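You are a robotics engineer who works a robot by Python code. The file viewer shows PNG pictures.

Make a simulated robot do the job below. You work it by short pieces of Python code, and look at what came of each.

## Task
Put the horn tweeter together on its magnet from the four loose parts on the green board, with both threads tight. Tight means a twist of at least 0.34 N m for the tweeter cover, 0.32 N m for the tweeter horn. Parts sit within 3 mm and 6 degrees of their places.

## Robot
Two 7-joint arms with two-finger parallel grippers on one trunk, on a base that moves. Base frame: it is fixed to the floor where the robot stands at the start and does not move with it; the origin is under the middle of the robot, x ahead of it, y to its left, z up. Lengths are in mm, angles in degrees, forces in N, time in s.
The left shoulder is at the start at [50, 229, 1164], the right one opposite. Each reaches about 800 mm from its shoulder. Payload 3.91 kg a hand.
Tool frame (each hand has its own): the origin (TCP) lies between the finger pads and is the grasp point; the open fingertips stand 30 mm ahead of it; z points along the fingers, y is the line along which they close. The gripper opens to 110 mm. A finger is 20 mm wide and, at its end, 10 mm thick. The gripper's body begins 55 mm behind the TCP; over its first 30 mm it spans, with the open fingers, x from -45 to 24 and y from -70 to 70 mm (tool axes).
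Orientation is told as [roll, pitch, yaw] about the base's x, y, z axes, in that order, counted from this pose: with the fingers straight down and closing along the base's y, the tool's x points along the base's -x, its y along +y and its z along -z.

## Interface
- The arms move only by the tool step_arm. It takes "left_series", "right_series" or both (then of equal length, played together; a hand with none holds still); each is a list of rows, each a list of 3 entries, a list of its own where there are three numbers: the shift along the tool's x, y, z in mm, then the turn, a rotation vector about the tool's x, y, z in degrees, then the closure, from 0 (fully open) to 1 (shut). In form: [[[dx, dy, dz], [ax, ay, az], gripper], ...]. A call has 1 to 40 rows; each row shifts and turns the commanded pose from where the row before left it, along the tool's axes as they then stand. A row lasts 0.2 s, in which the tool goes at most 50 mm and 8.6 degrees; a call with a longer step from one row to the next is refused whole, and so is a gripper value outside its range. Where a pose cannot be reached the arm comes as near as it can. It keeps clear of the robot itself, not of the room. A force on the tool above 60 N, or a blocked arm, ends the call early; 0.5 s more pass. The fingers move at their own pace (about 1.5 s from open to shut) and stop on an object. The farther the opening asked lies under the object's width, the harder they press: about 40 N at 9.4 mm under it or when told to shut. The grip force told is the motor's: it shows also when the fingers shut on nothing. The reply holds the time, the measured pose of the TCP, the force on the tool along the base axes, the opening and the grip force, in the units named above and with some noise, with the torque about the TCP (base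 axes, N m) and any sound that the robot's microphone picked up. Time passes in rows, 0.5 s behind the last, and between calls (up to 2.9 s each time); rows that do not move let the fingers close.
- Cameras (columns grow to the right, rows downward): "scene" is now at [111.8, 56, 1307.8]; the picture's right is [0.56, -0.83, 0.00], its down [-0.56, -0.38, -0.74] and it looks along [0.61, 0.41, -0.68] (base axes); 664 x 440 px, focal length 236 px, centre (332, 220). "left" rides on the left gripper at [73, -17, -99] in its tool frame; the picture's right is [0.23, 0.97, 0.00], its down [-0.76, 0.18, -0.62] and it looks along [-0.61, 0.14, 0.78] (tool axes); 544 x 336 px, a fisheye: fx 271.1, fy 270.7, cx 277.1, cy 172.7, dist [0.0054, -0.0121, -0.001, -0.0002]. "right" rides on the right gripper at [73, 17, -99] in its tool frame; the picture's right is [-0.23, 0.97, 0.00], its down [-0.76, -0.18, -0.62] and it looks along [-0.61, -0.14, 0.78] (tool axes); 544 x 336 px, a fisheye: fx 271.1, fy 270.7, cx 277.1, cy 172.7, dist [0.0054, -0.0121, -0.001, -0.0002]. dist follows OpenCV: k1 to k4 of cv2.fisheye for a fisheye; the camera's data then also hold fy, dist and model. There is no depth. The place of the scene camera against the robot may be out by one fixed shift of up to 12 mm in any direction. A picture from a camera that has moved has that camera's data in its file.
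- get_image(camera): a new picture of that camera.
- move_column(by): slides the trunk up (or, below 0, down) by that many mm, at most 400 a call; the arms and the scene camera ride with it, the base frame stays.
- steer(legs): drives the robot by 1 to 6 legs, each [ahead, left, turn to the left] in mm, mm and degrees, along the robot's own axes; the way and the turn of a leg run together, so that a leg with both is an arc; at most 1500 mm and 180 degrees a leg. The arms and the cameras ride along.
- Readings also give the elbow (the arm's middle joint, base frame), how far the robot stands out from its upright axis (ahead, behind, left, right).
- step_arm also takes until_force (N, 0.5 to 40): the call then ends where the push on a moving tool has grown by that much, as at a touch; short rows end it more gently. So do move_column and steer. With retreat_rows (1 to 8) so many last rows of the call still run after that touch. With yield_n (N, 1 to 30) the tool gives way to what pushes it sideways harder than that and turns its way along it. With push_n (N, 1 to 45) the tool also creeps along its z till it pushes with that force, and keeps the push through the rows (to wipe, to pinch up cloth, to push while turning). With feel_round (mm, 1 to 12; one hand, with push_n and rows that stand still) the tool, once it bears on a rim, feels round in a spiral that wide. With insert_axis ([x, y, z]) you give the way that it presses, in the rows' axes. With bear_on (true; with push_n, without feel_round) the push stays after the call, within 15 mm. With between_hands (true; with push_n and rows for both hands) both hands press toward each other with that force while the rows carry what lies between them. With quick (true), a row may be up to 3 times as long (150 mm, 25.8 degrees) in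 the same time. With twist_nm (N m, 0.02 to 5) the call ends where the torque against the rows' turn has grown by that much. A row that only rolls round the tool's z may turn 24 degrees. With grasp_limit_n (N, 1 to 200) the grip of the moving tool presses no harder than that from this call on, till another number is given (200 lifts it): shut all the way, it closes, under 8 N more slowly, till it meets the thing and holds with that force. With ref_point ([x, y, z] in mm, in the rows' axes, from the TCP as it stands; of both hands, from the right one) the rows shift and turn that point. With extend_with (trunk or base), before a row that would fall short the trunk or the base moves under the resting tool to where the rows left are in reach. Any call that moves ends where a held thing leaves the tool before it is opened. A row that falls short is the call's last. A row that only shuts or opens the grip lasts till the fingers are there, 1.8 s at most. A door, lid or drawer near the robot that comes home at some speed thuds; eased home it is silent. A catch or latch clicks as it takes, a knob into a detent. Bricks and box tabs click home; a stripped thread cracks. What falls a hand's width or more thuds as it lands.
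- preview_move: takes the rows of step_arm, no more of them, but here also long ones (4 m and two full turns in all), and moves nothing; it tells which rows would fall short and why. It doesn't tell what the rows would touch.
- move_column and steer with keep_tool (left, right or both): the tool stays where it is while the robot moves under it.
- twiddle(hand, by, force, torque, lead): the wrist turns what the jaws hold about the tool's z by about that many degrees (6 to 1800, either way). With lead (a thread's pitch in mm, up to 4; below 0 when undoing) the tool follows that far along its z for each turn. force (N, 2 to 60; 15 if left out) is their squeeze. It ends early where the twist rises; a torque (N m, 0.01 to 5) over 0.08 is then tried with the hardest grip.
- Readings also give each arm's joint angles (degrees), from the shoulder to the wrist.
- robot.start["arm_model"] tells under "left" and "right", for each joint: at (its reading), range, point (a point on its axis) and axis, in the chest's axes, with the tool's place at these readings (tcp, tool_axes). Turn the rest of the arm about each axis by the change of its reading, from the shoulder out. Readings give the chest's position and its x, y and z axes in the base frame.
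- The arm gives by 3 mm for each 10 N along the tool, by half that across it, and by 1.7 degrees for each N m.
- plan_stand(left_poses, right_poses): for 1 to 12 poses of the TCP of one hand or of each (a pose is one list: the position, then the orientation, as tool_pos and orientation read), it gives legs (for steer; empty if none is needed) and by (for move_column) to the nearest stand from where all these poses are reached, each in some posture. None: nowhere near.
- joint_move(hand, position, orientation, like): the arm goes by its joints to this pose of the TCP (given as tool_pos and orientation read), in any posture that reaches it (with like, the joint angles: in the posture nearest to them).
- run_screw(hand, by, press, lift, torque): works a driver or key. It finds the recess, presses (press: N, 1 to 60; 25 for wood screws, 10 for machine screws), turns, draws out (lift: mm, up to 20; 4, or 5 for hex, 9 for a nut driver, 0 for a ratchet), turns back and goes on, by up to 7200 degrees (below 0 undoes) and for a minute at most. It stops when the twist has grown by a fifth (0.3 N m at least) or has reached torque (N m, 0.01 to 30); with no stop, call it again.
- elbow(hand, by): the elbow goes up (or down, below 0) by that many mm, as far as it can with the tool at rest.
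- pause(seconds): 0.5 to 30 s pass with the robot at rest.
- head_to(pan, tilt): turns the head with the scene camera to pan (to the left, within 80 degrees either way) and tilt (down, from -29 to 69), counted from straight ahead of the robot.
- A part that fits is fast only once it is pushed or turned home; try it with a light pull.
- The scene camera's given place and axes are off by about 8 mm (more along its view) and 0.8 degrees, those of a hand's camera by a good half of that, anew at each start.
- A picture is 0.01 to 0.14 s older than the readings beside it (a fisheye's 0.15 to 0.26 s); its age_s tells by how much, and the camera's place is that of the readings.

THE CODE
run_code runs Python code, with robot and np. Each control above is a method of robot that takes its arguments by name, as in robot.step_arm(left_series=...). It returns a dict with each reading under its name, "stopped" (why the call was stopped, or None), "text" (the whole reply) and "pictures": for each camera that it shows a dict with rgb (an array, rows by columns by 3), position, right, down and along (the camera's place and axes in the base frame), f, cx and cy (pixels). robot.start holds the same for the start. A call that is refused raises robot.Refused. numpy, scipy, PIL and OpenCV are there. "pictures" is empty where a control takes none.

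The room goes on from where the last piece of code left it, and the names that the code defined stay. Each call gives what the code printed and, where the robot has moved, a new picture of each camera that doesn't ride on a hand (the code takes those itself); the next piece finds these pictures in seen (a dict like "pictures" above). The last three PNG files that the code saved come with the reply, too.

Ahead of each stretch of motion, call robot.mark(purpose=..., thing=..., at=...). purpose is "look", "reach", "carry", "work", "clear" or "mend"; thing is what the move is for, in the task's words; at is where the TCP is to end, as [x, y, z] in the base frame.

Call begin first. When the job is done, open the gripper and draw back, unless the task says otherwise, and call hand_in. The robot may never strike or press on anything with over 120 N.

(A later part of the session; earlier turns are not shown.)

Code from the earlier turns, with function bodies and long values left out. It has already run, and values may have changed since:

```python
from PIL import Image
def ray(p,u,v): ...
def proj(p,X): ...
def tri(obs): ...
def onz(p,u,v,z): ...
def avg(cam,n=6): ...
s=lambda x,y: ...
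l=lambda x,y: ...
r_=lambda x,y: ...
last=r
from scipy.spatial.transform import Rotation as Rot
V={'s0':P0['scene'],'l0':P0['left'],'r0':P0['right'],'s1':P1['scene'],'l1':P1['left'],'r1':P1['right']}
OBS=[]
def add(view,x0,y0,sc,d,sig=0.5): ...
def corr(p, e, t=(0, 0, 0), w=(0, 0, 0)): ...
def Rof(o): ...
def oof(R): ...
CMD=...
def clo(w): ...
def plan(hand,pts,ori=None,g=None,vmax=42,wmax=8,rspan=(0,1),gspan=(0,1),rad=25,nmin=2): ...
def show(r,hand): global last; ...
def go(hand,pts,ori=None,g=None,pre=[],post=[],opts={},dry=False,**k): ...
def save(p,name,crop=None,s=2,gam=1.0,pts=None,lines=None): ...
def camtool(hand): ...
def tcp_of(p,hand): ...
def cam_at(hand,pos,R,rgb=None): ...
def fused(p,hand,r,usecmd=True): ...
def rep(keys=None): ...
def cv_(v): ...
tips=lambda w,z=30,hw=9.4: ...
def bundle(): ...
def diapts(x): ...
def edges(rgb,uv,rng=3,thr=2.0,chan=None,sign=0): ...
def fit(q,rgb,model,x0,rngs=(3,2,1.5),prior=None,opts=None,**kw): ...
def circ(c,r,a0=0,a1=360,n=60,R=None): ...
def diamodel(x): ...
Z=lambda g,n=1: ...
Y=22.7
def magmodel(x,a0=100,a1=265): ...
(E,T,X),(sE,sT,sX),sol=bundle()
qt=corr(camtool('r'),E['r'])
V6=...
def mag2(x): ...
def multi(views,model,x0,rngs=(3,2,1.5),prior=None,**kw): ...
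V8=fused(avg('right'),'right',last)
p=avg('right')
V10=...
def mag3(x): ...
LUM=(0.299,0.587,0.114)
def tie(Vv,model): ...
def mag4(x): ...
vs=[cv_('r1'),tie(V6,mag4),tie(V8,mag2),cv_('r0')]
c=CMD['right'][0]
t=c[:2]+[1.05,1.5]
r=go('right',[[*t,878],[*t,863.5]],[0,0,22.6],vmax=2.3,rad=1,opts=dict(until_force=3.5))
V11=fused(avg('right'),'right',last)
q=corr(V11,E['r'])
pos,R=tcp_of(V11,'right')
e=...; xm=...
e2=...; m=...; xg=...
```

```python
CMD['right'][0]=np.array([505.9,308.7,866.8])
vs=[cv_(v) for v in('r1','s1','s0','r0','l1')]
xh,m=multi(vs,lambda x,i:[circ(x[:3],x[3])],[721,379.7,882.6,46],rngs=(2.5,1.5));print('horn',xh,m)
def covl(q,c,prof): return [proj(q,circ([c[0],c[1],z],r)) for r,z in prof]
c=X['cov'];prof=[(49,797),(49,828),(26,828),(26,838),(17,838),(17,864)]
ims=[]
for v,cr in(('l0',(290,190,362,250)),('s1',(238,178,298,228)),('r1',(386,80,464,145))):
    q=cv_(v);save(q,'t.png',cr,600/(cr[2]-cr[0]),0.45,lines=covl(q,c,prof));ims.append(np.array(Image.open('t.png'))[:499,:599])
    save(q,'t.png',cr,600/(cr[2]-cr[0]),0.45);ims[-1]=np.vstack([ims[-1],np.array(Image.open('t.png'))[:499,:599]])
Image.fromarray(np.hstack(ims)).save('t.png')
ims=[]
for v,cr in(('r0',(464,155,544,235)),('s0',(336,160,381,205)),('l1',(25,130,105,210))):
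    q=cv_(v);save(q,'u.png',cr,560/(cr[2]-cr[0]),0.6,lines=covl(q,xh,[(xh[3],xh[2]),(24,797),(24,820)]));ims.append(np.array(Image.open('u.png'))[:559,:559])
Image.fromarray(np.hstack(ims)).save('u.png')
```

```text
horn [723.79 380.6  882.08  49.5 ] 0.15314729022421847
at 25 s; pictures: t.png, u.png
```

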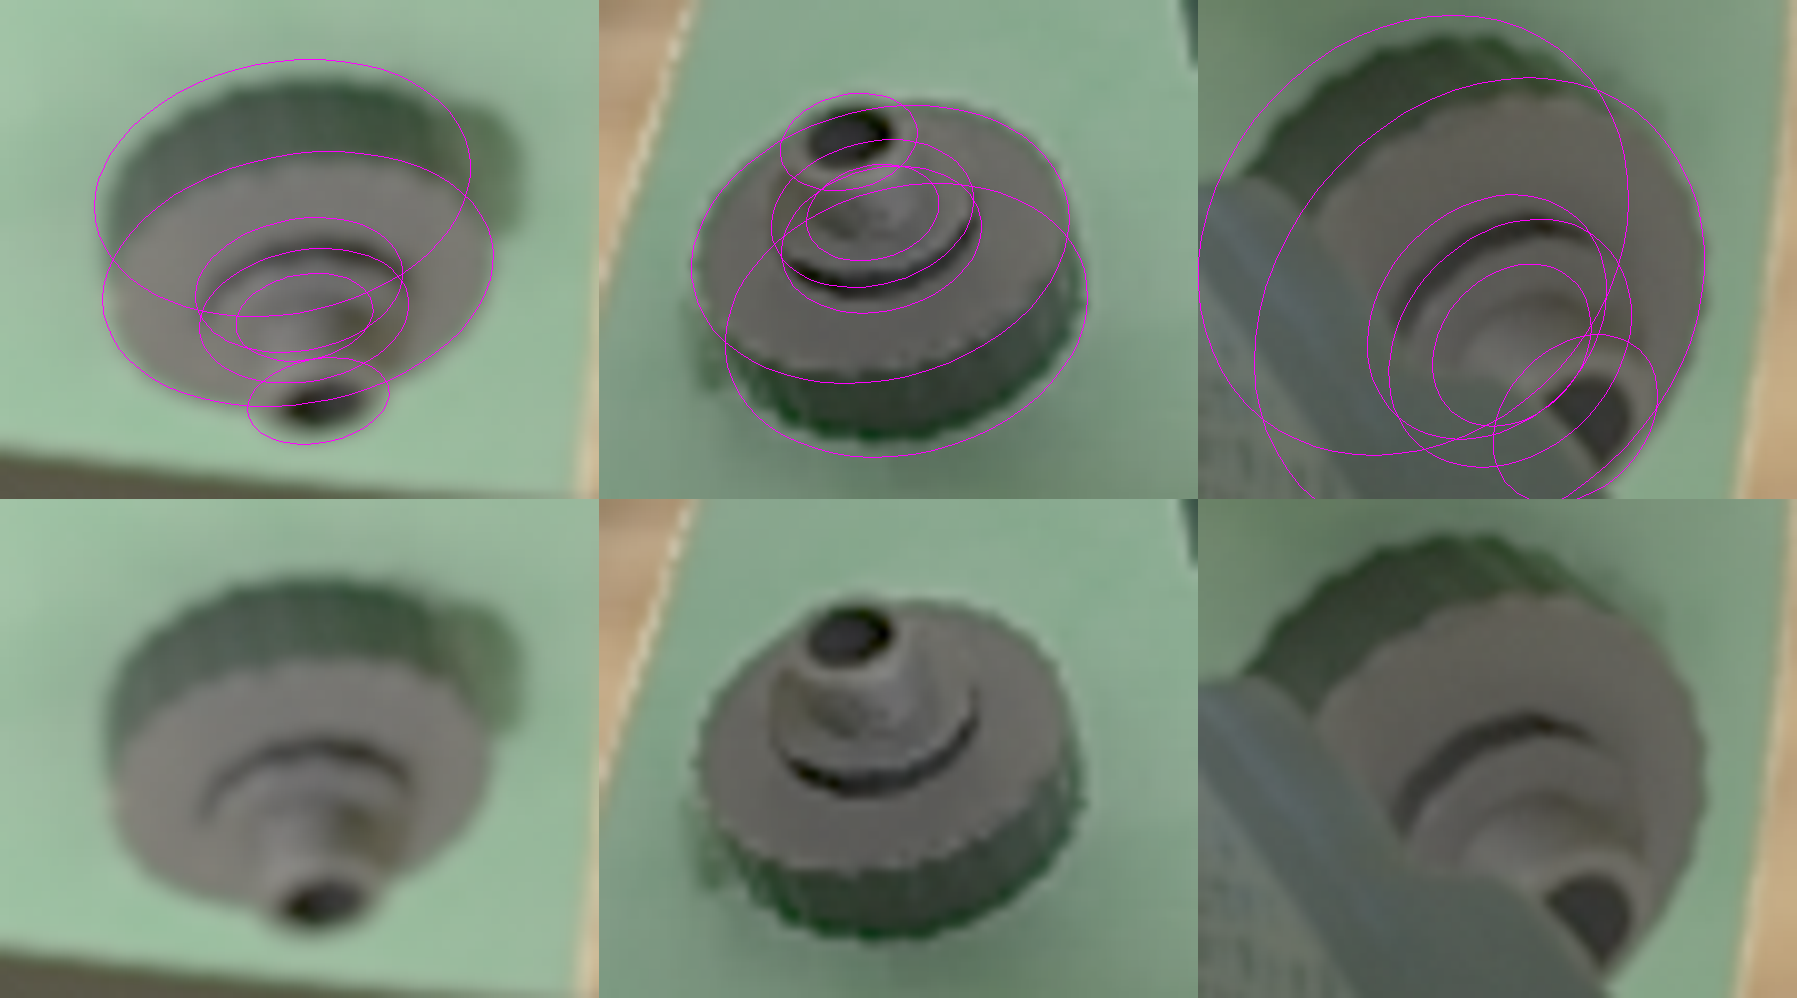

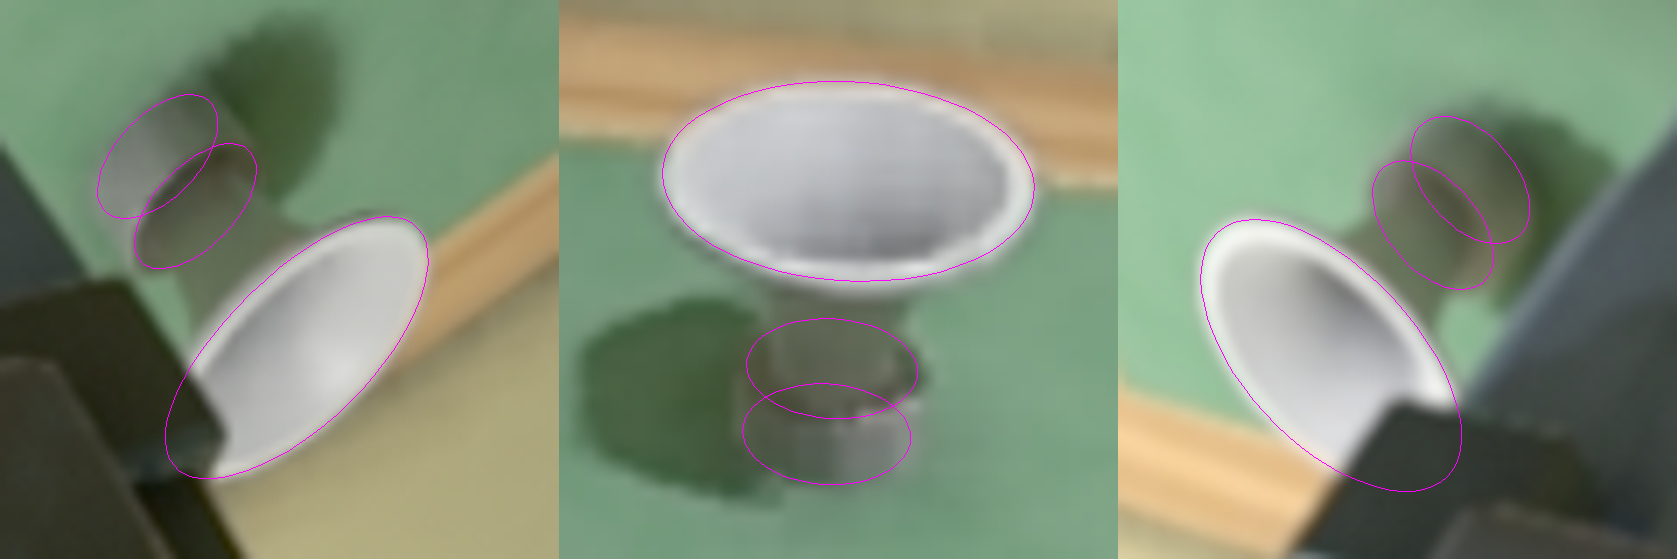

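```python
robot.mark(purpose='clear',thing='tweeter phase plug',at=[505.9,308.7,866.8])
r=robot.step_arm(right_series=Z(clo(54)));CMD['right'][2]=clo(54);show(r,'right')
V12=fused(avg('right'),'right',last)
save(V12,'a.png',(140,0,410,200),4,0.7)
def both(la,lk,ra,rk,post=0,dry=False):
    n=max(len(plan('left',*la,**lk)[0]),len(plan('right',*ra,**rk)[0]))
    Lr,Le=plan('left',*la,nmin=n,**lk);Rr_,Re=plan('right',*ra,nmin=n,**rk)
    Lr+=Z(Le[2],post);Rr_+=Z(Re[2],post)
    t=robot.preview_move(left_series=Lr,right_series=Rr_)['text'];print(n,t)
    if dry or 'every row is in reach' not in t: return None
    r=robot.step_arm(left_series=Lr,right_series=Rr_);CMD['left'],CMD['right']=Le,Re
    show(r,'left');show(r,'right');return r
r=both(([[590,555,985],[617.5,548,905]],[0,0,50],0),dict(rad=60,vmax=48),([[505.9,308.7,925],[660,335,985],[728,352,985]],[0,0,40],0),dict(rad=35,gspan=(0.15,0.9),rspan=(0.2,1)),post=2)
if r:
    V['l13']=fused(avg('left'),'left',last);V['r13']=fused(avg('right'),'right',last)
    save(V['l13'],'l.png',None,2,0.6);save(V['r13'],'r.png',None,2,0.8)
```

```text
t: 25.4 | right_tool_pos: [505.8, 307.6, 867.3] | right_orientation: [-0.1, 0.1, 22.6] | right_force: [-0.2, 0.2, 0.8] | right_mean force: [0.09, 0.13, 0.04] | right_ft_torque: [-0.01, 0.01, -0.02] | right_grip_width: 54.2 | right_grasp_force: 0.1 | right_joint angles: [75.6, 15.1, -95.3, 106.3, -105.8, 85.5, -88.1] | right joints allow a turn about the tool's z of: [270.0, -80.0] | chest position: [184.5, 169.9, 1163.6] | stopped: None | cmd [505.9 308.7 866.8] [ 0.   0.  22.6]
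tcp by cam [505.08 309.65 866.02] [-0.11  0.08 22.54] read [505.8 307.6 867.3] [-0.1, 0.1, 22.6]
10 every row is in reach
t: 28.0 | left_tool_pos: [618.9, 549.3, 906.2] | left_orientation: [-0.1, 0.0, 50.2] | left_force: [-0.4, 0.0, -0.1] | left_mean force: [-0.15, 0.2, -0.32] | left_ft_torque: [0.01, -0.03, -0.02] | left_grip_width: 109.8 | left_grasp_force: 0.1 | left_joint angles: [71.1, 31.9, -72.0, 77.4, 72.8, -93.8, 70.4] | left joints allow a turn about the tool's z of: [240.0, -100.0] | chest position: [184.5, 169.9, 1163.2] | stopped: None | cmd [617.5 548.  905. ] [ 0.  0. 50.]
t: 28.0 | right_tool_pos: [727.6, 352.0, 985.6] | right_orientation: [-0.1, 0.0, 39.8] | right_force: [-0.1, -0.4, 0.5] | right_mean force: [0.51, -0.12, 0.16] | right_ft_torque: [0.01, -0.01, 0.01] | right_grip_width: 108.2 | right_grasp_force: 0.1 | right_joint angles: [89.2, 7.1, -85.8, 56.3, -93.0, 93.0, -148.7] | right joints allow a turn about the tool's z of: [320.0, -20.0] | chest position: [184.5, 169.9, 1163.2] | stopped: None | cmd [728. 352. 985.] [ 0.  0. 40.]
tcp by cam [617.59 548.94 906.92] [-0.08  0.04 50.06] read [618.9 549.3 906.2] [-0.1, 0.0, 50.2]
tcp by cam [727.89 352.94 986.24] [-0.11 -0.01 39.81] read [727.6 352.  985.6] [-0.1, 0.0, 39.8]
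at 28 s; pictures: scene, a.png, l.png, r.png
```

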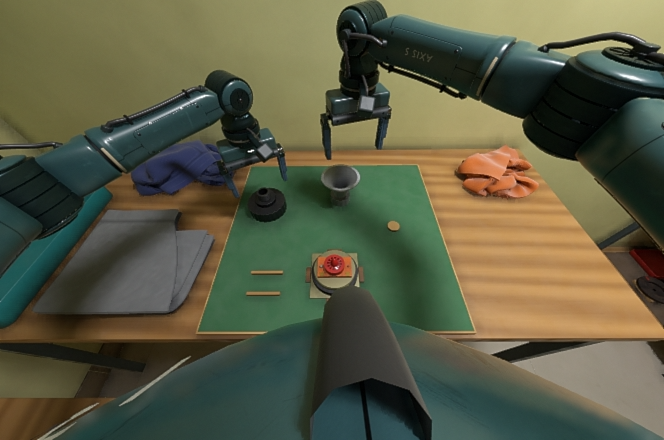

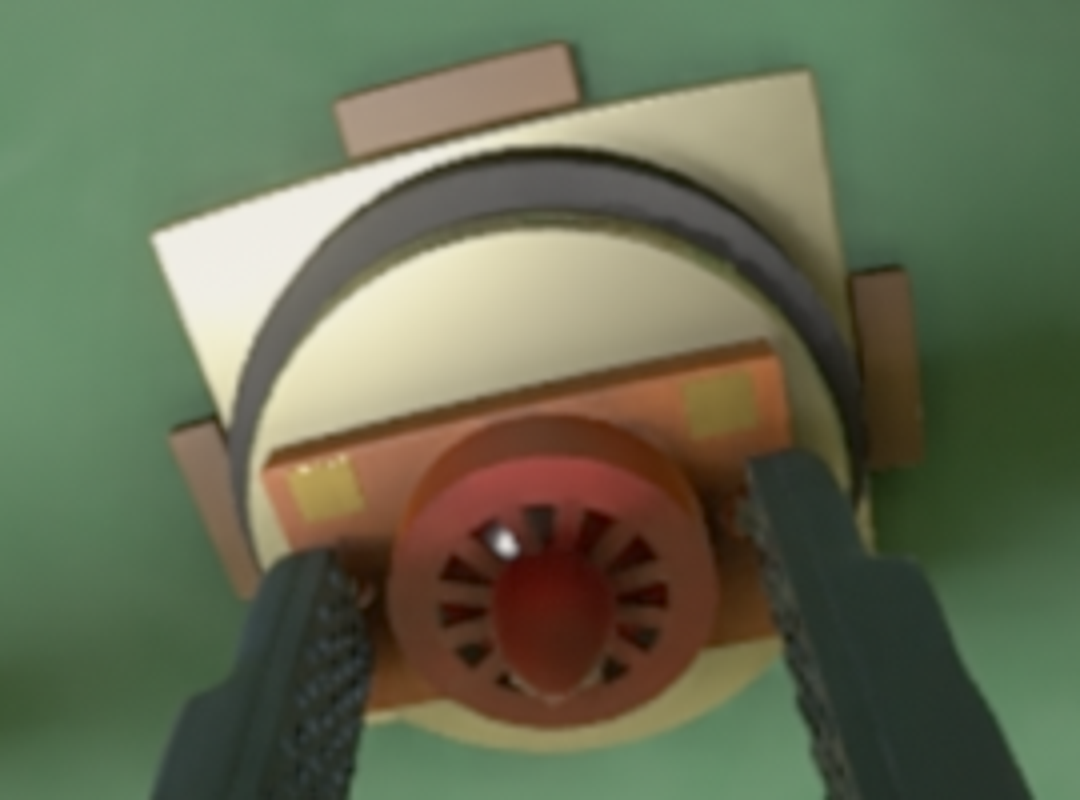

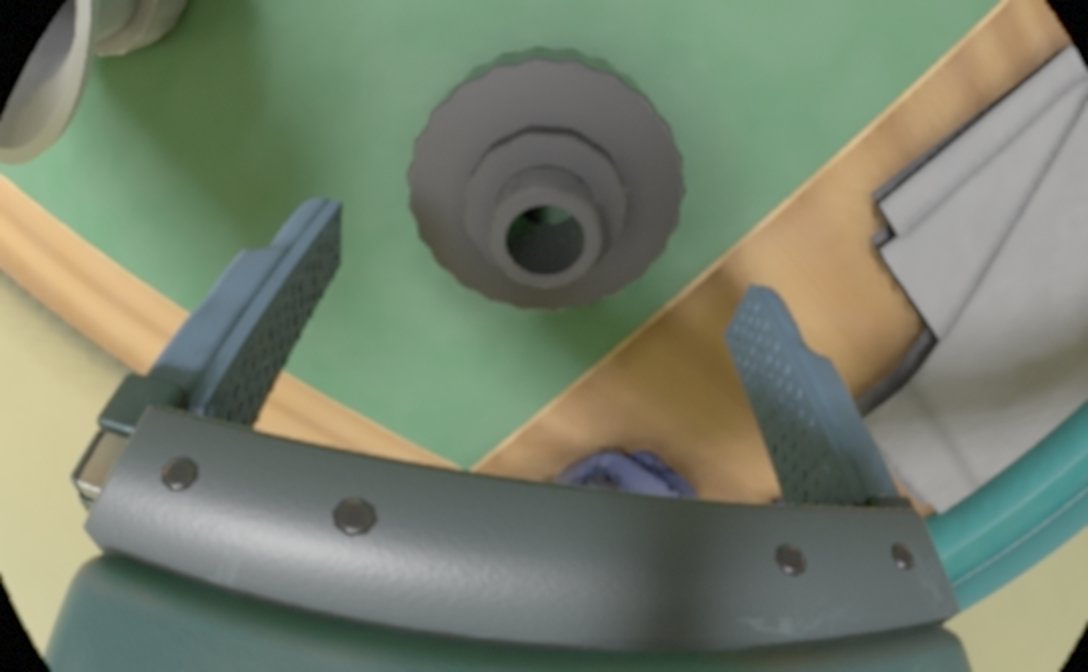

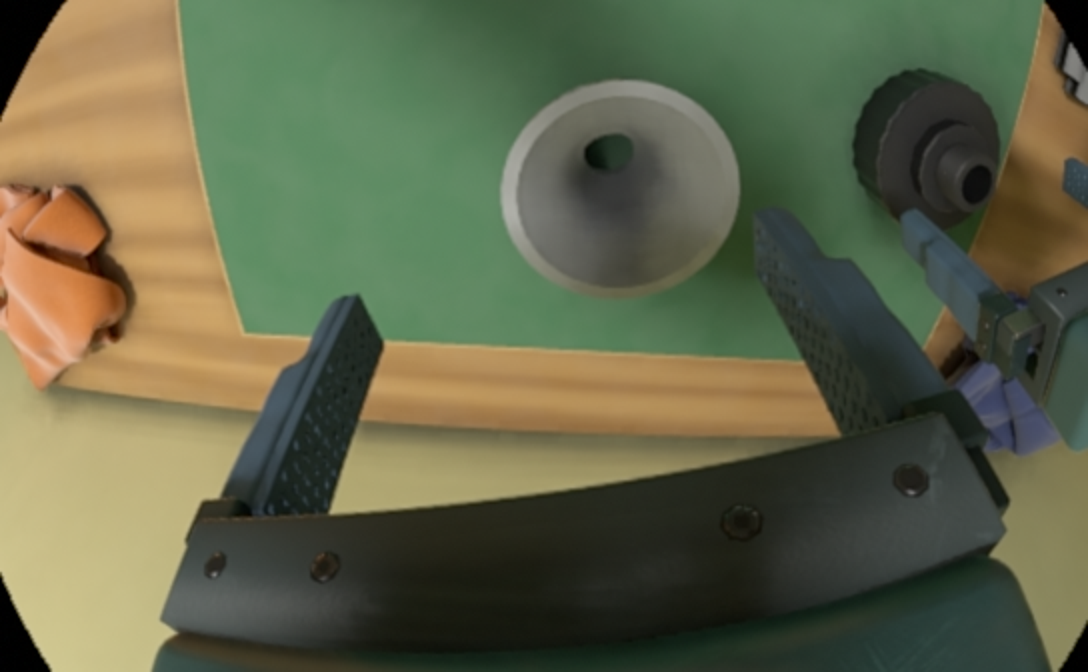

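```python
def center_obs(v,name,c,r,arcs,sig=0.25,rngs=(4,2,1.5),**kw):
    q=cv_(v) if v in T else corr(V[v],E[v[0]])
    x,e,m=fit(q,V[v]['rgb'],lambda x:[circ([x[0],x[1],c[2]],x[2],a,b) for a,b in arcs],[c[0],c[1],r],rngs=rngs,**kw)
    OBS[:]=[o for o in OBS if not(o[0]==v and o[1]==name)]
    OBS.append((v,name,*proj(q,[x[0],x[1],c[2]])[0],sig));print(v,name,x,round(m,2));return e
ql=corr(V['l13'],E['l']);qr=corr(V['r13'],E['r'])
c0=tri([(ql,545.5/2,240/2),(qr,977/2,184/2)]);print(c0)
e1=center_obs('l13','cov',onz(ql,545.5/2,240/2,c0[0][2]),11,[(0,360)],thr=0.8,rngs=(2,1.5))
e2=center_obs('r13','cov',onz(qr,977/2,184/2,c0[0][2]),11,[(0,360)],thr=0.8,rngs=(2,1.5))
e3=center_obs('l13','covs',onz(ql,546/2,188/2,830),47.5,[(-50,175)],thr=1)
e4=center_obs('r13','horn',xh[:3],49.5,[(0,360)])
for v in('r1','s1','s0'): center_obs(v,'horn',xh[:3],49.5,[(0,360)],0.4,rngs=(2,1.5))
add('r13',0,0,2,dict(bFR=(243,334)),1)
(E,T,X),(sE,sT,sX),sol=bundle();rep(['magc','horn','cov'])
ql=cv_('l13')
def covmodel(x,Yh=63):
    return [circ([x[0],x[1],x[2]],x[3]),circ([x[0],x[1],x[2]-x[4]],x[5],Yh-115,Yh+115,160)]
xc,e,m=fit(ql,ql['rgb'],covmodel,[*X['cov'],11,34,47.5],prior=lambda x:(x[2]-X['cov'][2])*100,thr=0.8);print(xc,m)
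save(ql,'a.png',(195,15,355,165),7,0.5,pts=e,lines=[proj(ql,c) for c in covmodel(xc)]+covl(ql,xc,[(xc[5],797)]))
qr=cv_('r13');save(qr,'b.png',(415,25,515,125),9,0.5,lines=covl(qr,xc,[(xc[5],797),(xc[5],xc[2]-xc[4]),(xc[3],xc[2])]))
```

```text
(array([620.1, 550.4, 861.8]), [0.5, 0.5])
l13 cov [619.93 550.45  11.67] 0.09
r13 cov [620.56 551.47  11.64] 0.07
l13 covs [619.55 549.2   48.23] 0.37
r13 horn [724.65 381.77  49.06] 0.11
r1 horn [723.76 380.74  49.37] 0.1
s1 horn [723.16 380.36  49.53] 0.09
s0 horn [723.62 380.09  49.97] 0.1
29.239927252983016 346 fing [-0.12  0.25 -0.5  -0.53  0.14  0.24  0.46 -0.17 -0.04 -0.41 -0.14  0.09  0.32  0.68  0.14 -0.65 -0.08  0.34 -0.31 -0.13  0.08  0.19]
s [-6.06 -4.65  8.69 -0.3  -0.71  0.01] [2.78 2.83 2.18 0.23 0.25 0.14]
l [ 1.19  0.79  1.99 -0.36  0.13  0.28] [0.39 1.53 1.86 0.15 0.12 0.1 ]
r [-0.73 -0.15 -0.9   0.14  0.15  0.32] [0.4  1.54 1.87 0.19 0.13 0.09]
f [ 9.37  0.6  23.82] [0.15 0.44 2.44]
s0 [ 0.21  0.04  0.04  0.01 -0.02 -0.  ]
l0 [ 0.14  0.53 -0.08  0.04  0.01  0.04]
r0 [-0.16 -0.05  0.24  0.01  0.01  0.01]
s1 [-0.18  0.06 -0.03 -0.    0.03  0.  ]
l1 [ 0.02  0.06  0.29 -0.01 -0.02 -0.03]
r1 [ 0.34  0.01  0.01  0.   -0.02 -0.02]
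r2 [ 0.09  0.12  0.2  -0.   -0.01  0.01]
r5 [-0.23 -0.31 -0.62 -0.01  0.01  0.01]
l13 [ 0.04  0.05  0.03  0.   -0.   -0.  ]
r13 [-0.28 -0.51 -0.2  -0.03  0.    0.02]
magc [507.5  308.1  830.36] [0.76 0.48 2.51]
horn [724.28 381.23 881.23] [1.16 0.7  2.9 ]
cov [619.9  550.36 861.72] [0.79 1.   2.68]
[619.94 550.32 861.72  11.68  35.    49.12] 0.2898733123518484
at 28 s; pictures: a.png, b.png
```

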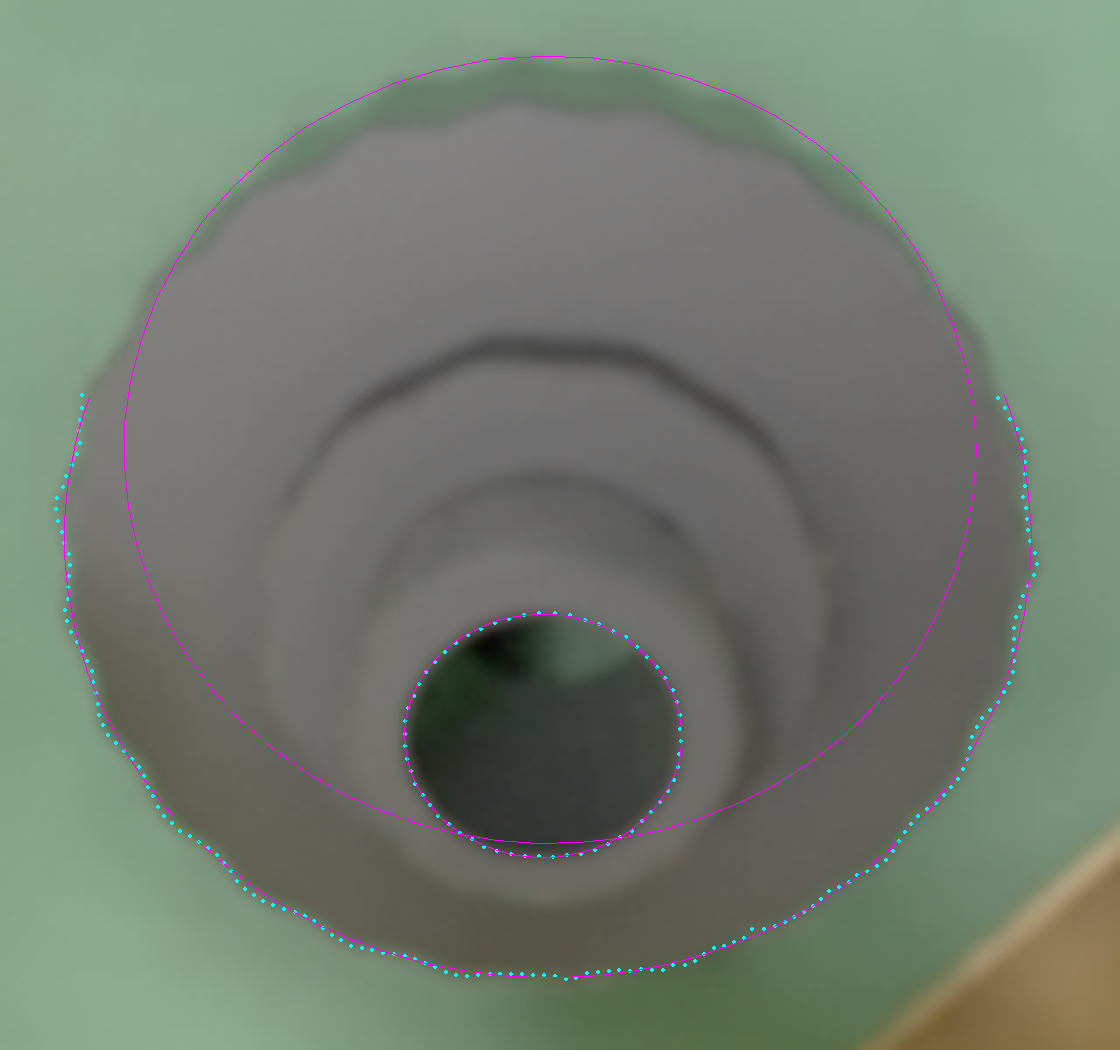

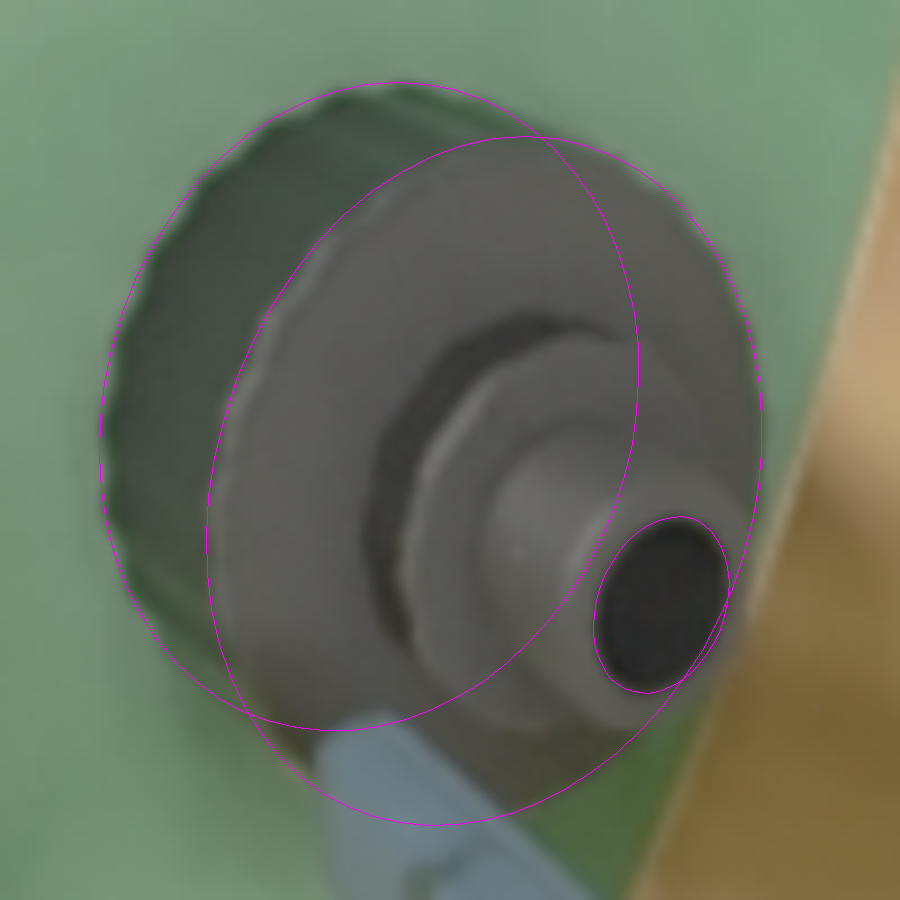

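```python
CMD['left'][0]=np.array([618.05,548.8,906.05])
robot.mark(purpose='reach',thing='tweeter cover',at=[619.9,550.3,829])
r=go('left',[[619.9,550.3,875],[619.9,550.3,829]],[0,0,50],0,vmax=28,post=Z(0,2))
V['l14']=fused(avg('left'),'left',last)
qlt=corr(camtool('l'),E['l'])
def covt(x): return [circ(x[:3],x[3]),circ([x[0],x[1],x[2]+x[4]],x[5],125,245,100),circ([x[0],x[1],x[2]+x[4]],x[5],-65,65,100)]
xg,e,m=fit(qlt,V['l14']['rgb'],covt,[0,0,-32.7,11.68,34.5,48.7],rngs=(5,3,2),prior=lambda x:[(x[3]-11.68)*100],thr=0.6);print(xg,m)
xg,e,m=fit(qlt,V['l14']['rgb'],covt,xg,rngs=(3,2),prior=lambda x:[(x[2]+32.7)*100],thr=0.6);print(xg,m)
save(V['l14'],'a.png',(140,30,410,250),4.5,0.5,pts=e,lines=[proj(qlt,c) for c in covt(xg)])
```

```text
t: 29.3 | left_tool_pos: [618.9, 550.7, 828.1] | left_orientation: [-0.1, 0.1, 50.0] | left_force: [0.6, 0.1, -0.4] | left_mean force: [-0.05, 0.28, 0.37] | left_ft_torque: [-0.04, 0.0, 0.02] | left_grip_width: 109.8 | left_grasp_force: 0.1 | left_joint angles: [65.1, 29.7, -75.1, 71.2, 69.2, -84.9, 67.5] | left joints allow a turn about the tool's z of: [240.0, -110.0] | chest position: [183.7, 169.1, 1164.3] | stopped: None | cmd [619.9 550.3 829. ] [ 0.  0. 50.]
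tcp by cam [618.89 549.84 829.96] [-0.02  0.11 50.1 ] read [618.9 550.7 828.1] [-0.1, 0.1, 50.0]
[  1.42  -0.61 -34.03  11.68  32.96  47.9 ] 0.39854448954839655
[ -0.04  -0.3  -32.7   11.92  33.66  48.9 ] 0.3656187610938112
at 29 s; pictures: scene, a.png
```

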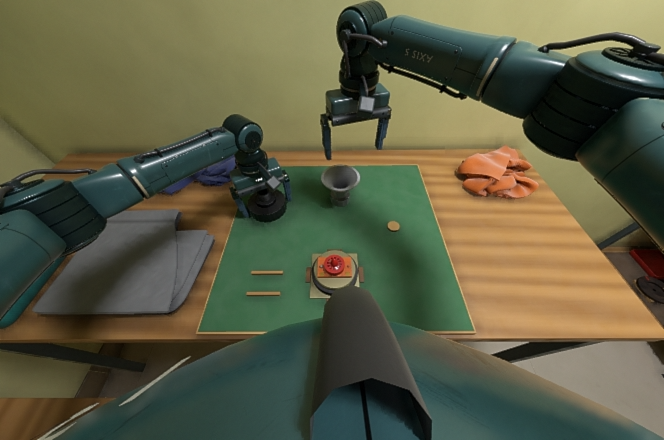

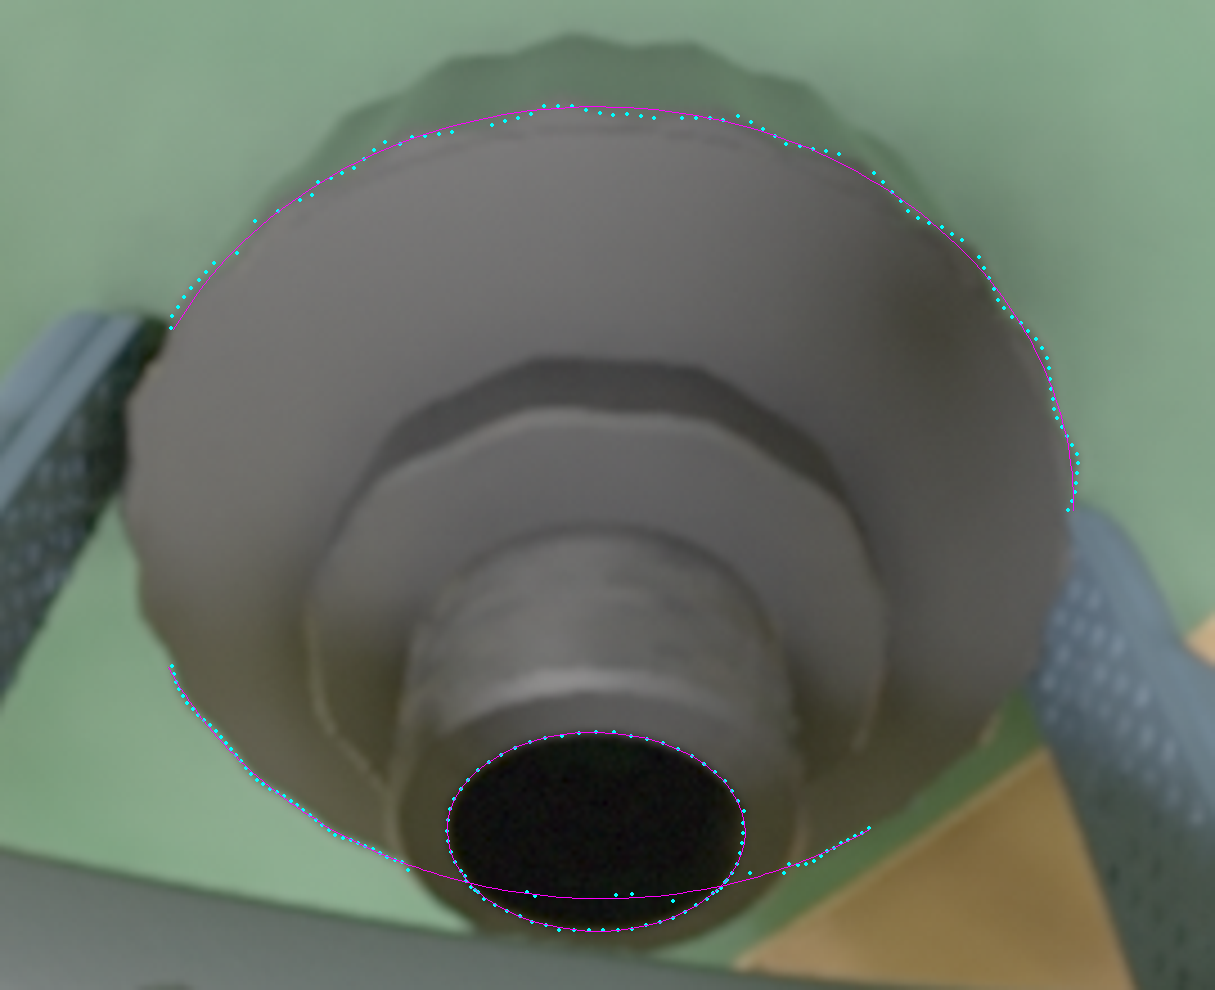

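```python
robot.mark(purpose='reach',thing='tweeter cover',at=[619.9,550.3,829])
r=robot.step_arm(left_series=Z(1),grasp_limit_n=20);CMD['left'][2]=1.0;show(r,'left')
p=avg('left')
xg,e,m=fit(qlt,p['rgb'],covt,xg,rngs=(3,2),prior=lambda x:[(x[3]-11.88)*100],thr=0.6);print(xg,m)
args=([[619.9,550.3,920],[507.7,308.2,940],[507.7,308.2,878]],[0,0,90]);kw=dict(rad=35,vmax=42,rspan=(0.1,0.9),post=Z(1,2))
t=robot.preview_move(left_series=plan('left',*args,rad=35,vmax=42,rspan=(0.1,0.9))[0])['text'];print(t)
if 92<r['left_grip_width']<102 and 'every row' in t:
    robot.mark(purpose='carry',thing='tweeter cover',at=[507.7,308.2,860])
    r=go('left',*args,**kw)
    V15=fused(avg('left'),'left',last)
    save(V15,'a.png',(110,0,440,250),4,0.7)
```

```text
t: 30.3 | left_tool_pos: [618.9, 550.8, 828.3] | left_orientation: [-0.1, 0.1, 50.0] | left_force: [0.0, -0.3, -0.1] | left_mean force: [-0.03, -0.04, 0.25] | left_ft_torque: [-0.02, 0.01, -0.02] | left_grip_width: 96.9 | left_grasp_force: 17.4 | left_joint angles: [65.1, 29.8, -75.1, 71.2, 69.2, -84.9, 67.5] | left joints allow a turn about the tool's z of: [240.0, -110.0] | chest position: [183.7, 169.1, 1164.2] | stopped: None | cmd [619.9 550.3 829. ] [ 0.  0. 50.]
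[  0.27   0.19 -32.96  11.88  33.67  48.72] 0.36265243074338205
every row is in reach
t: 33.2 | left_tool_pos: [506.8, 307.5, 876.2] | left_orientation: [0.1, 0.2, 90.1] | left_force: [-0.2, -0.2, -1.1] | left_mean force: [0.37, 0.43, -1.47] | left_ft_torque: [0.01, 0.0, 0.01] | left_grip_width: 96.8 | left_grasp_force: 17.3 | left_joint angles: [62.9, 17.7, -80.8, 108.9, 65.7, -98.3, 155.3] | left joints allow a turn about the tool's z of: [330.0, -20.0] | chest position: [183.2, 168.7, 1164.9] | stopped: None | cmd [507.7 308.2 878. ] [ 0.  0. 90.]
tcp by cam [507.32 307.97 877.38] [ 0.13  0.13 90.04] read [506.8 307.5 876.2] [0.1, 0.2, 90.1]
at 33 s; pictures: scene, a.png
```

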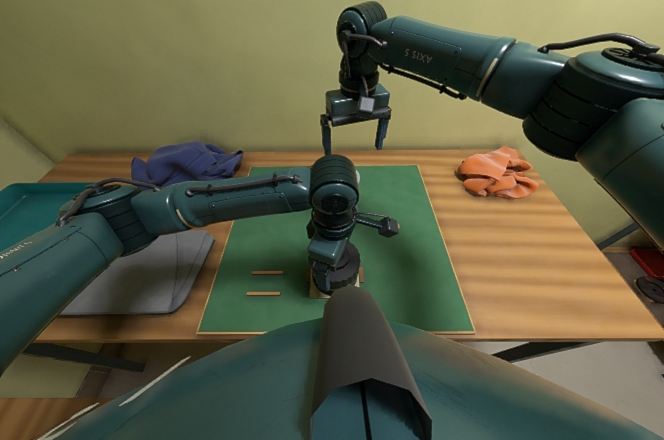

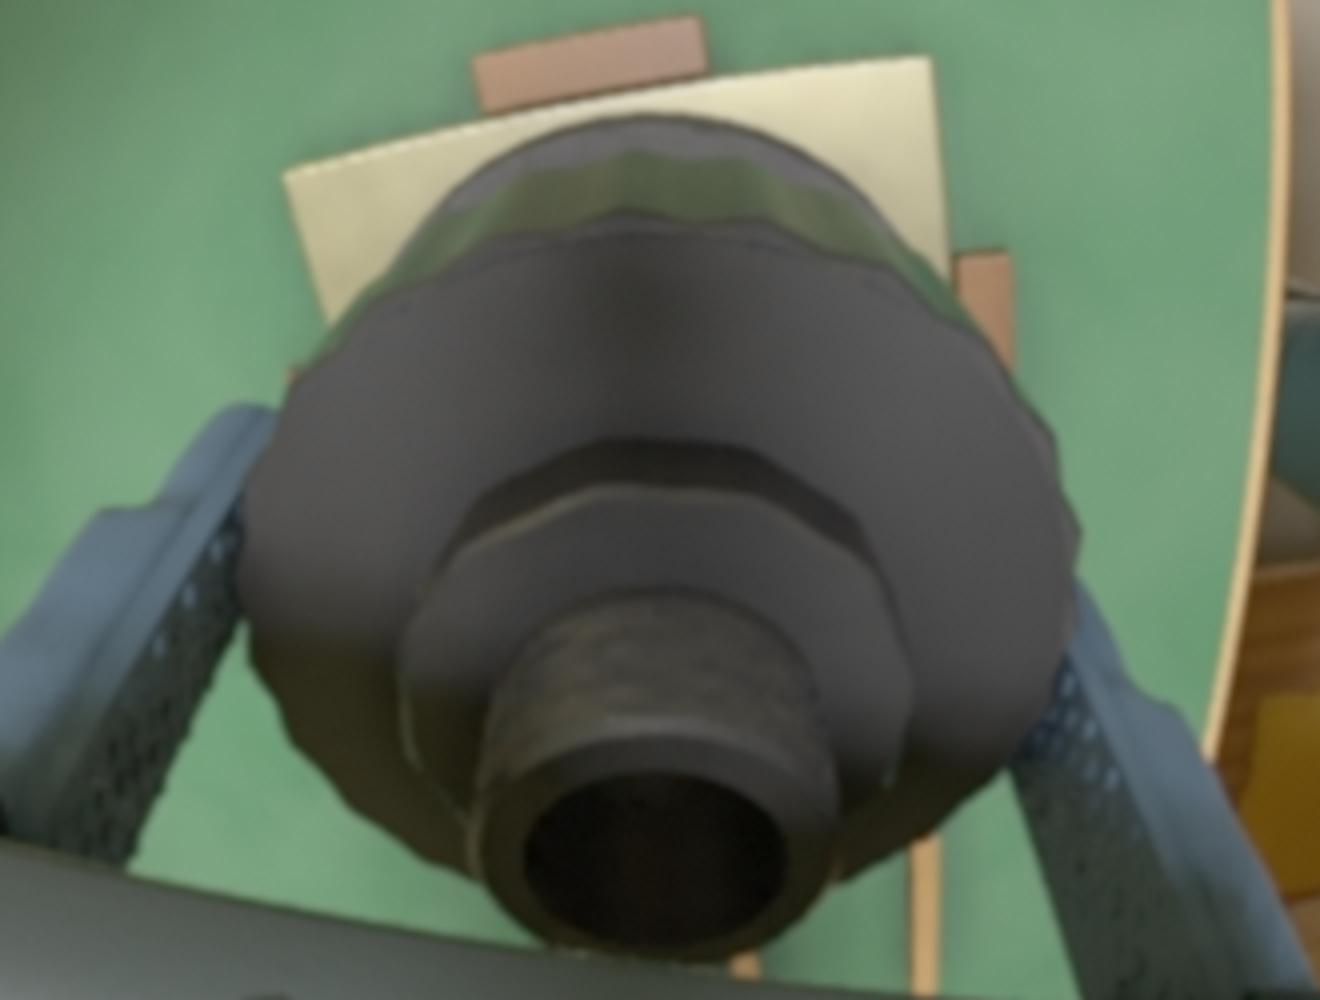

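```python
def platem(x,ext=(-25,-25)):
    c=np.array([x[0],x[1],x[2]-29.8]);R=Rot.from_euler('z',x[3],degrees=True).as_matrix();h=52.4
    return [c+np.linspace(a,b,20)@R.T for a,b in(([-h,-50,0],[-h,-22,0]),([-h,50,0],[-h,22,0]),([-50,h,0],[ext[0],h,0]),([-50,-h,0],[ext[1],-h,0]))]
q=corr(V15,E['l']);pos,R=tcp_of(V15,'left')
xm,e,m=fit(q,V15['rgb'],platem,[507.6,308.2,830.4,112.7],rngs=(4,2,1.5));print(xm,m)
xg,e2,m=fit(qlt,V15['rgb'],covt,xg,rngs=(3,2),prior=lambda x:[(x[3]-11.88)*100],thr=0.6);print(xg,m)
w=pos+R@(xg[:3]+[0,0,64.5]);print('cover bottom',w,'off',xm[:2]-w[:2],'tcp',pos)
save(V15,'a.png',(160,0,390,250),4,0.7,pts=np.r_[e,e2])
```

```text
[507.41 309.51 830.58 112.53] 0.09946784966893166
[  0.66   0.06 -33.32  11.88  34.09  48.88] 0.4107730559968431
cover bottom [507.15 307.14 846.02] off [0.26 2.37] tcp [507.27 307.89 877.19]
at 33 s; pictures: a.png
```

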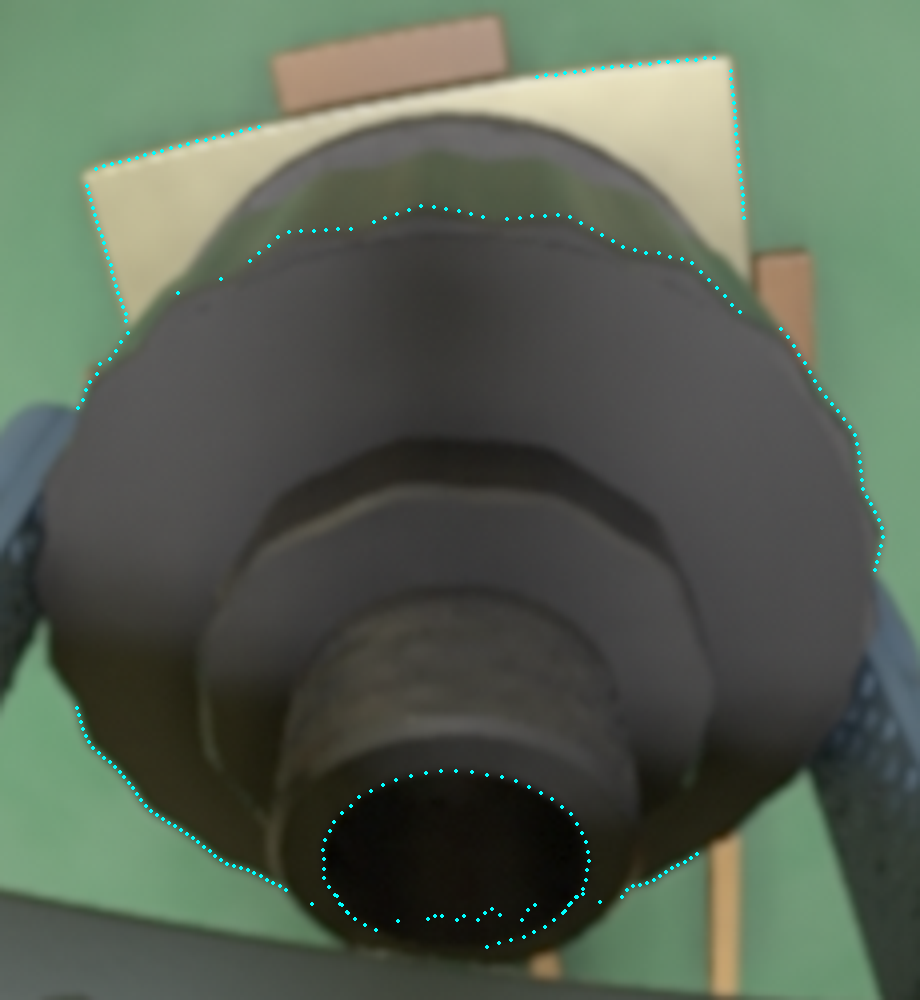

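```python
CMD['left'][0]=pos.copy();t=pos[:2]+[0.4,1.75]
robot.mark(purpose='carry',thing='tweeter cover',at=[float(t[0]),float(t[1]),859])
r=go('left',[[*t,873],[*t,852]],[0,0,90],vmax=2.6,rad=1,opts=dict(until_force=4.5))
def lmeas(name='a.png',ext=(-27,-27)):
    global Vl
    Vl=fused(avg('left'),'left',last,usecmd=False)
    q=corr(Vl,E['l']);pos,R=tcp_of(Vl,'left');yaw=oof(R)[2]
    a=22.6+90*np.round((yaw+13-22.6)/90)
    xm,e,m=fit(q,Vl['rgb'],lambda x:platem(x,ext),[507.6,308.8,830.5,a],rngs=(4,2,1.5),prior=lambda x:[(x[2]-830.5)*0.05]);print('mag',xm,m,'tcp-mag',pos-xm[:3])
    save(Vl,name,(110,0,440,250),3.5,0.7,pts=e)
lmeas()
```

```text
t: 35.5 | left_tool_pos: [507.3, 308.5, 861.6] | left_orientation: [-0.1, 0.0, 90.1] | left_force: [-1.4, 0.6, 0.2] | left_ft_torque: [-0.01, -0.1, 0.03] | left_grip_width: 96.8 | left_grasp_force: 17.4 | left_joint angles: [61.6, 18.0, -81.8, 108.1, 63.9, -96.8, 154.4] | left joints allow a turn about the tool's z of: [330.0, -30.0] | chest position: [183.0, 168.7, 1164.8] | stopped in row 9 (left hand): the force on the tool changed by as much as was asked; the commanded pose now lies on the row's line, as far along as the tool got | stopped: stopped in row 9 (left hand): the force on the tool changed by as much as was asked; the commanded pose now lies on the row's line, as far along as the tool got | cmd [507.3 308.5 861.6] [ 0.  0. 90.]
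tcp by cam [507.27 308.77 863.12] [-0.06  0.13 90.03] read [507.3 308.5 861.6] [-0.1, 0.0, 90.1]
mag [507.53 308.33 830.81 112.62] 0.0966969961075206 tcp-mag [-0.24  0.31 31.55]
at 36 s; pictures: scene, a.png
```

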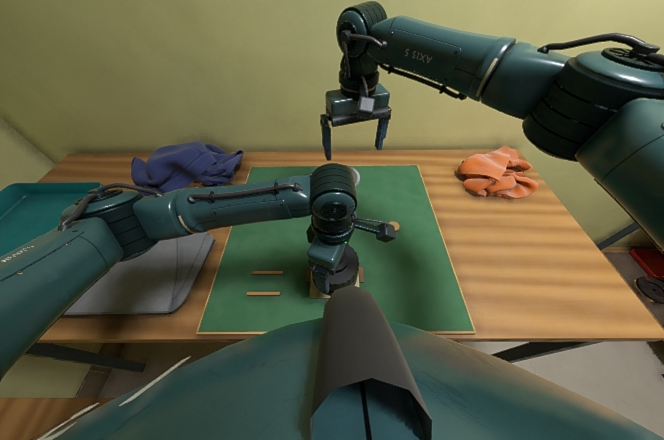

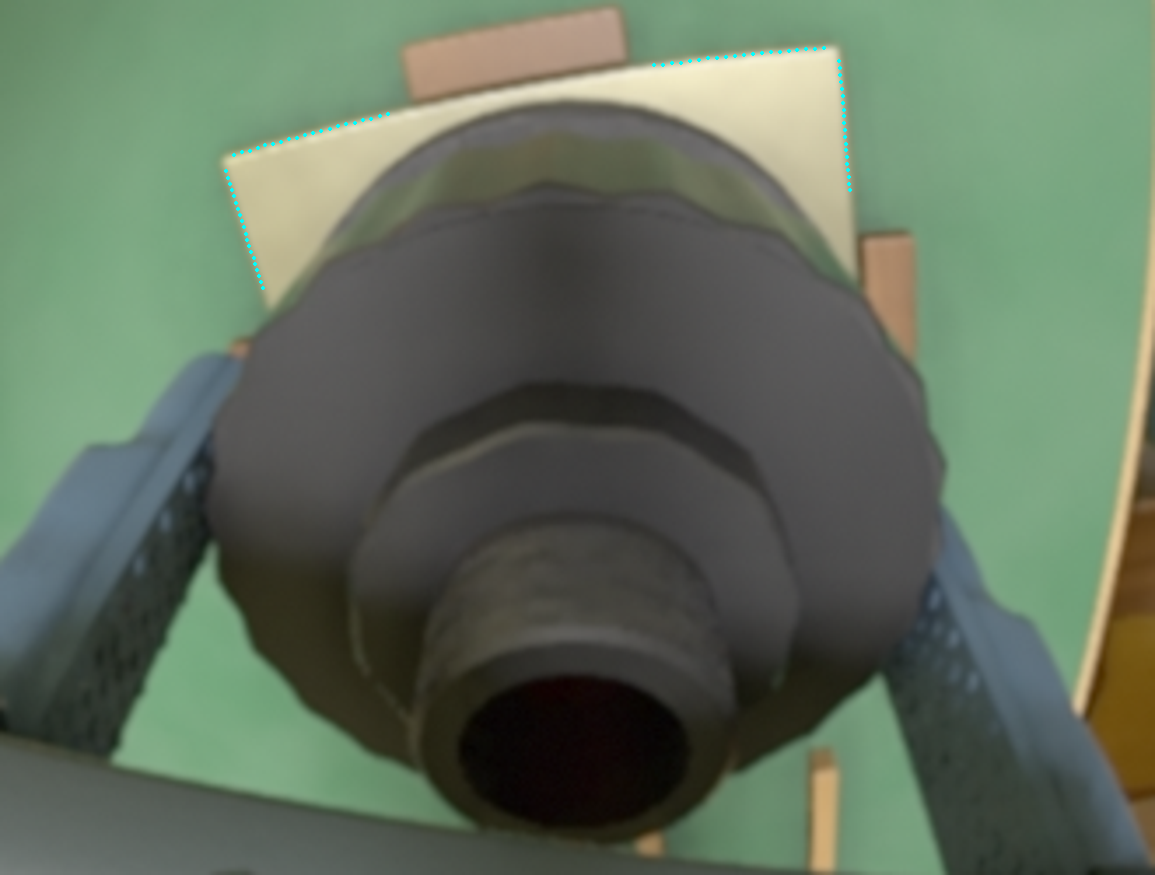

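```python
robot.mark(purpose='work',thing='tweeter cover',at=[507.5,308.7,859])
r=robot.step_arm(left_series=Z(1,5),push_n=8,feel_round=2);show(r,'left')
lmeas()
```

```text
t: 52.4 | left_tool_pos: [507.3, 310.6, 861.5] | left_orientation: [-0.1, 0.4, 90.0] | left_force: [-2.4, -2.8, 8.1] | left_mean force: [-0.39, -0.57, 6.75] | left_ft_torque: [-0.15, -0.02, 0.07] | left_grip_width: 96.7 | left_grasp_force: 17.1 | left_joint angles: [59.5, 18.0, -79.7, 108.0, 62.6, -98.2, 153.1] | left joints allow a turn about the tool's z of: [330.0, -30.0] | the left tool went since the first touch: [0.0, 0.9, -0.4] | chest position: [184.3, 169.4, 1164.6] | stopped: None | cmd [507.3 308.5 861.6] [ 0.  0. 90.]
tcp by cam [507.76 309.59 863.23] [ 0.07  0.47 90.01] read [507.3 310.6 861.5] [-0.1, 0.4, 90.0]
mag [507.78 309.45 831.23 111.49] 0.09221663273210051 tcp-mag [-0.25  0.64 31.14]
at 52 s; pictures: scene, a.png
```

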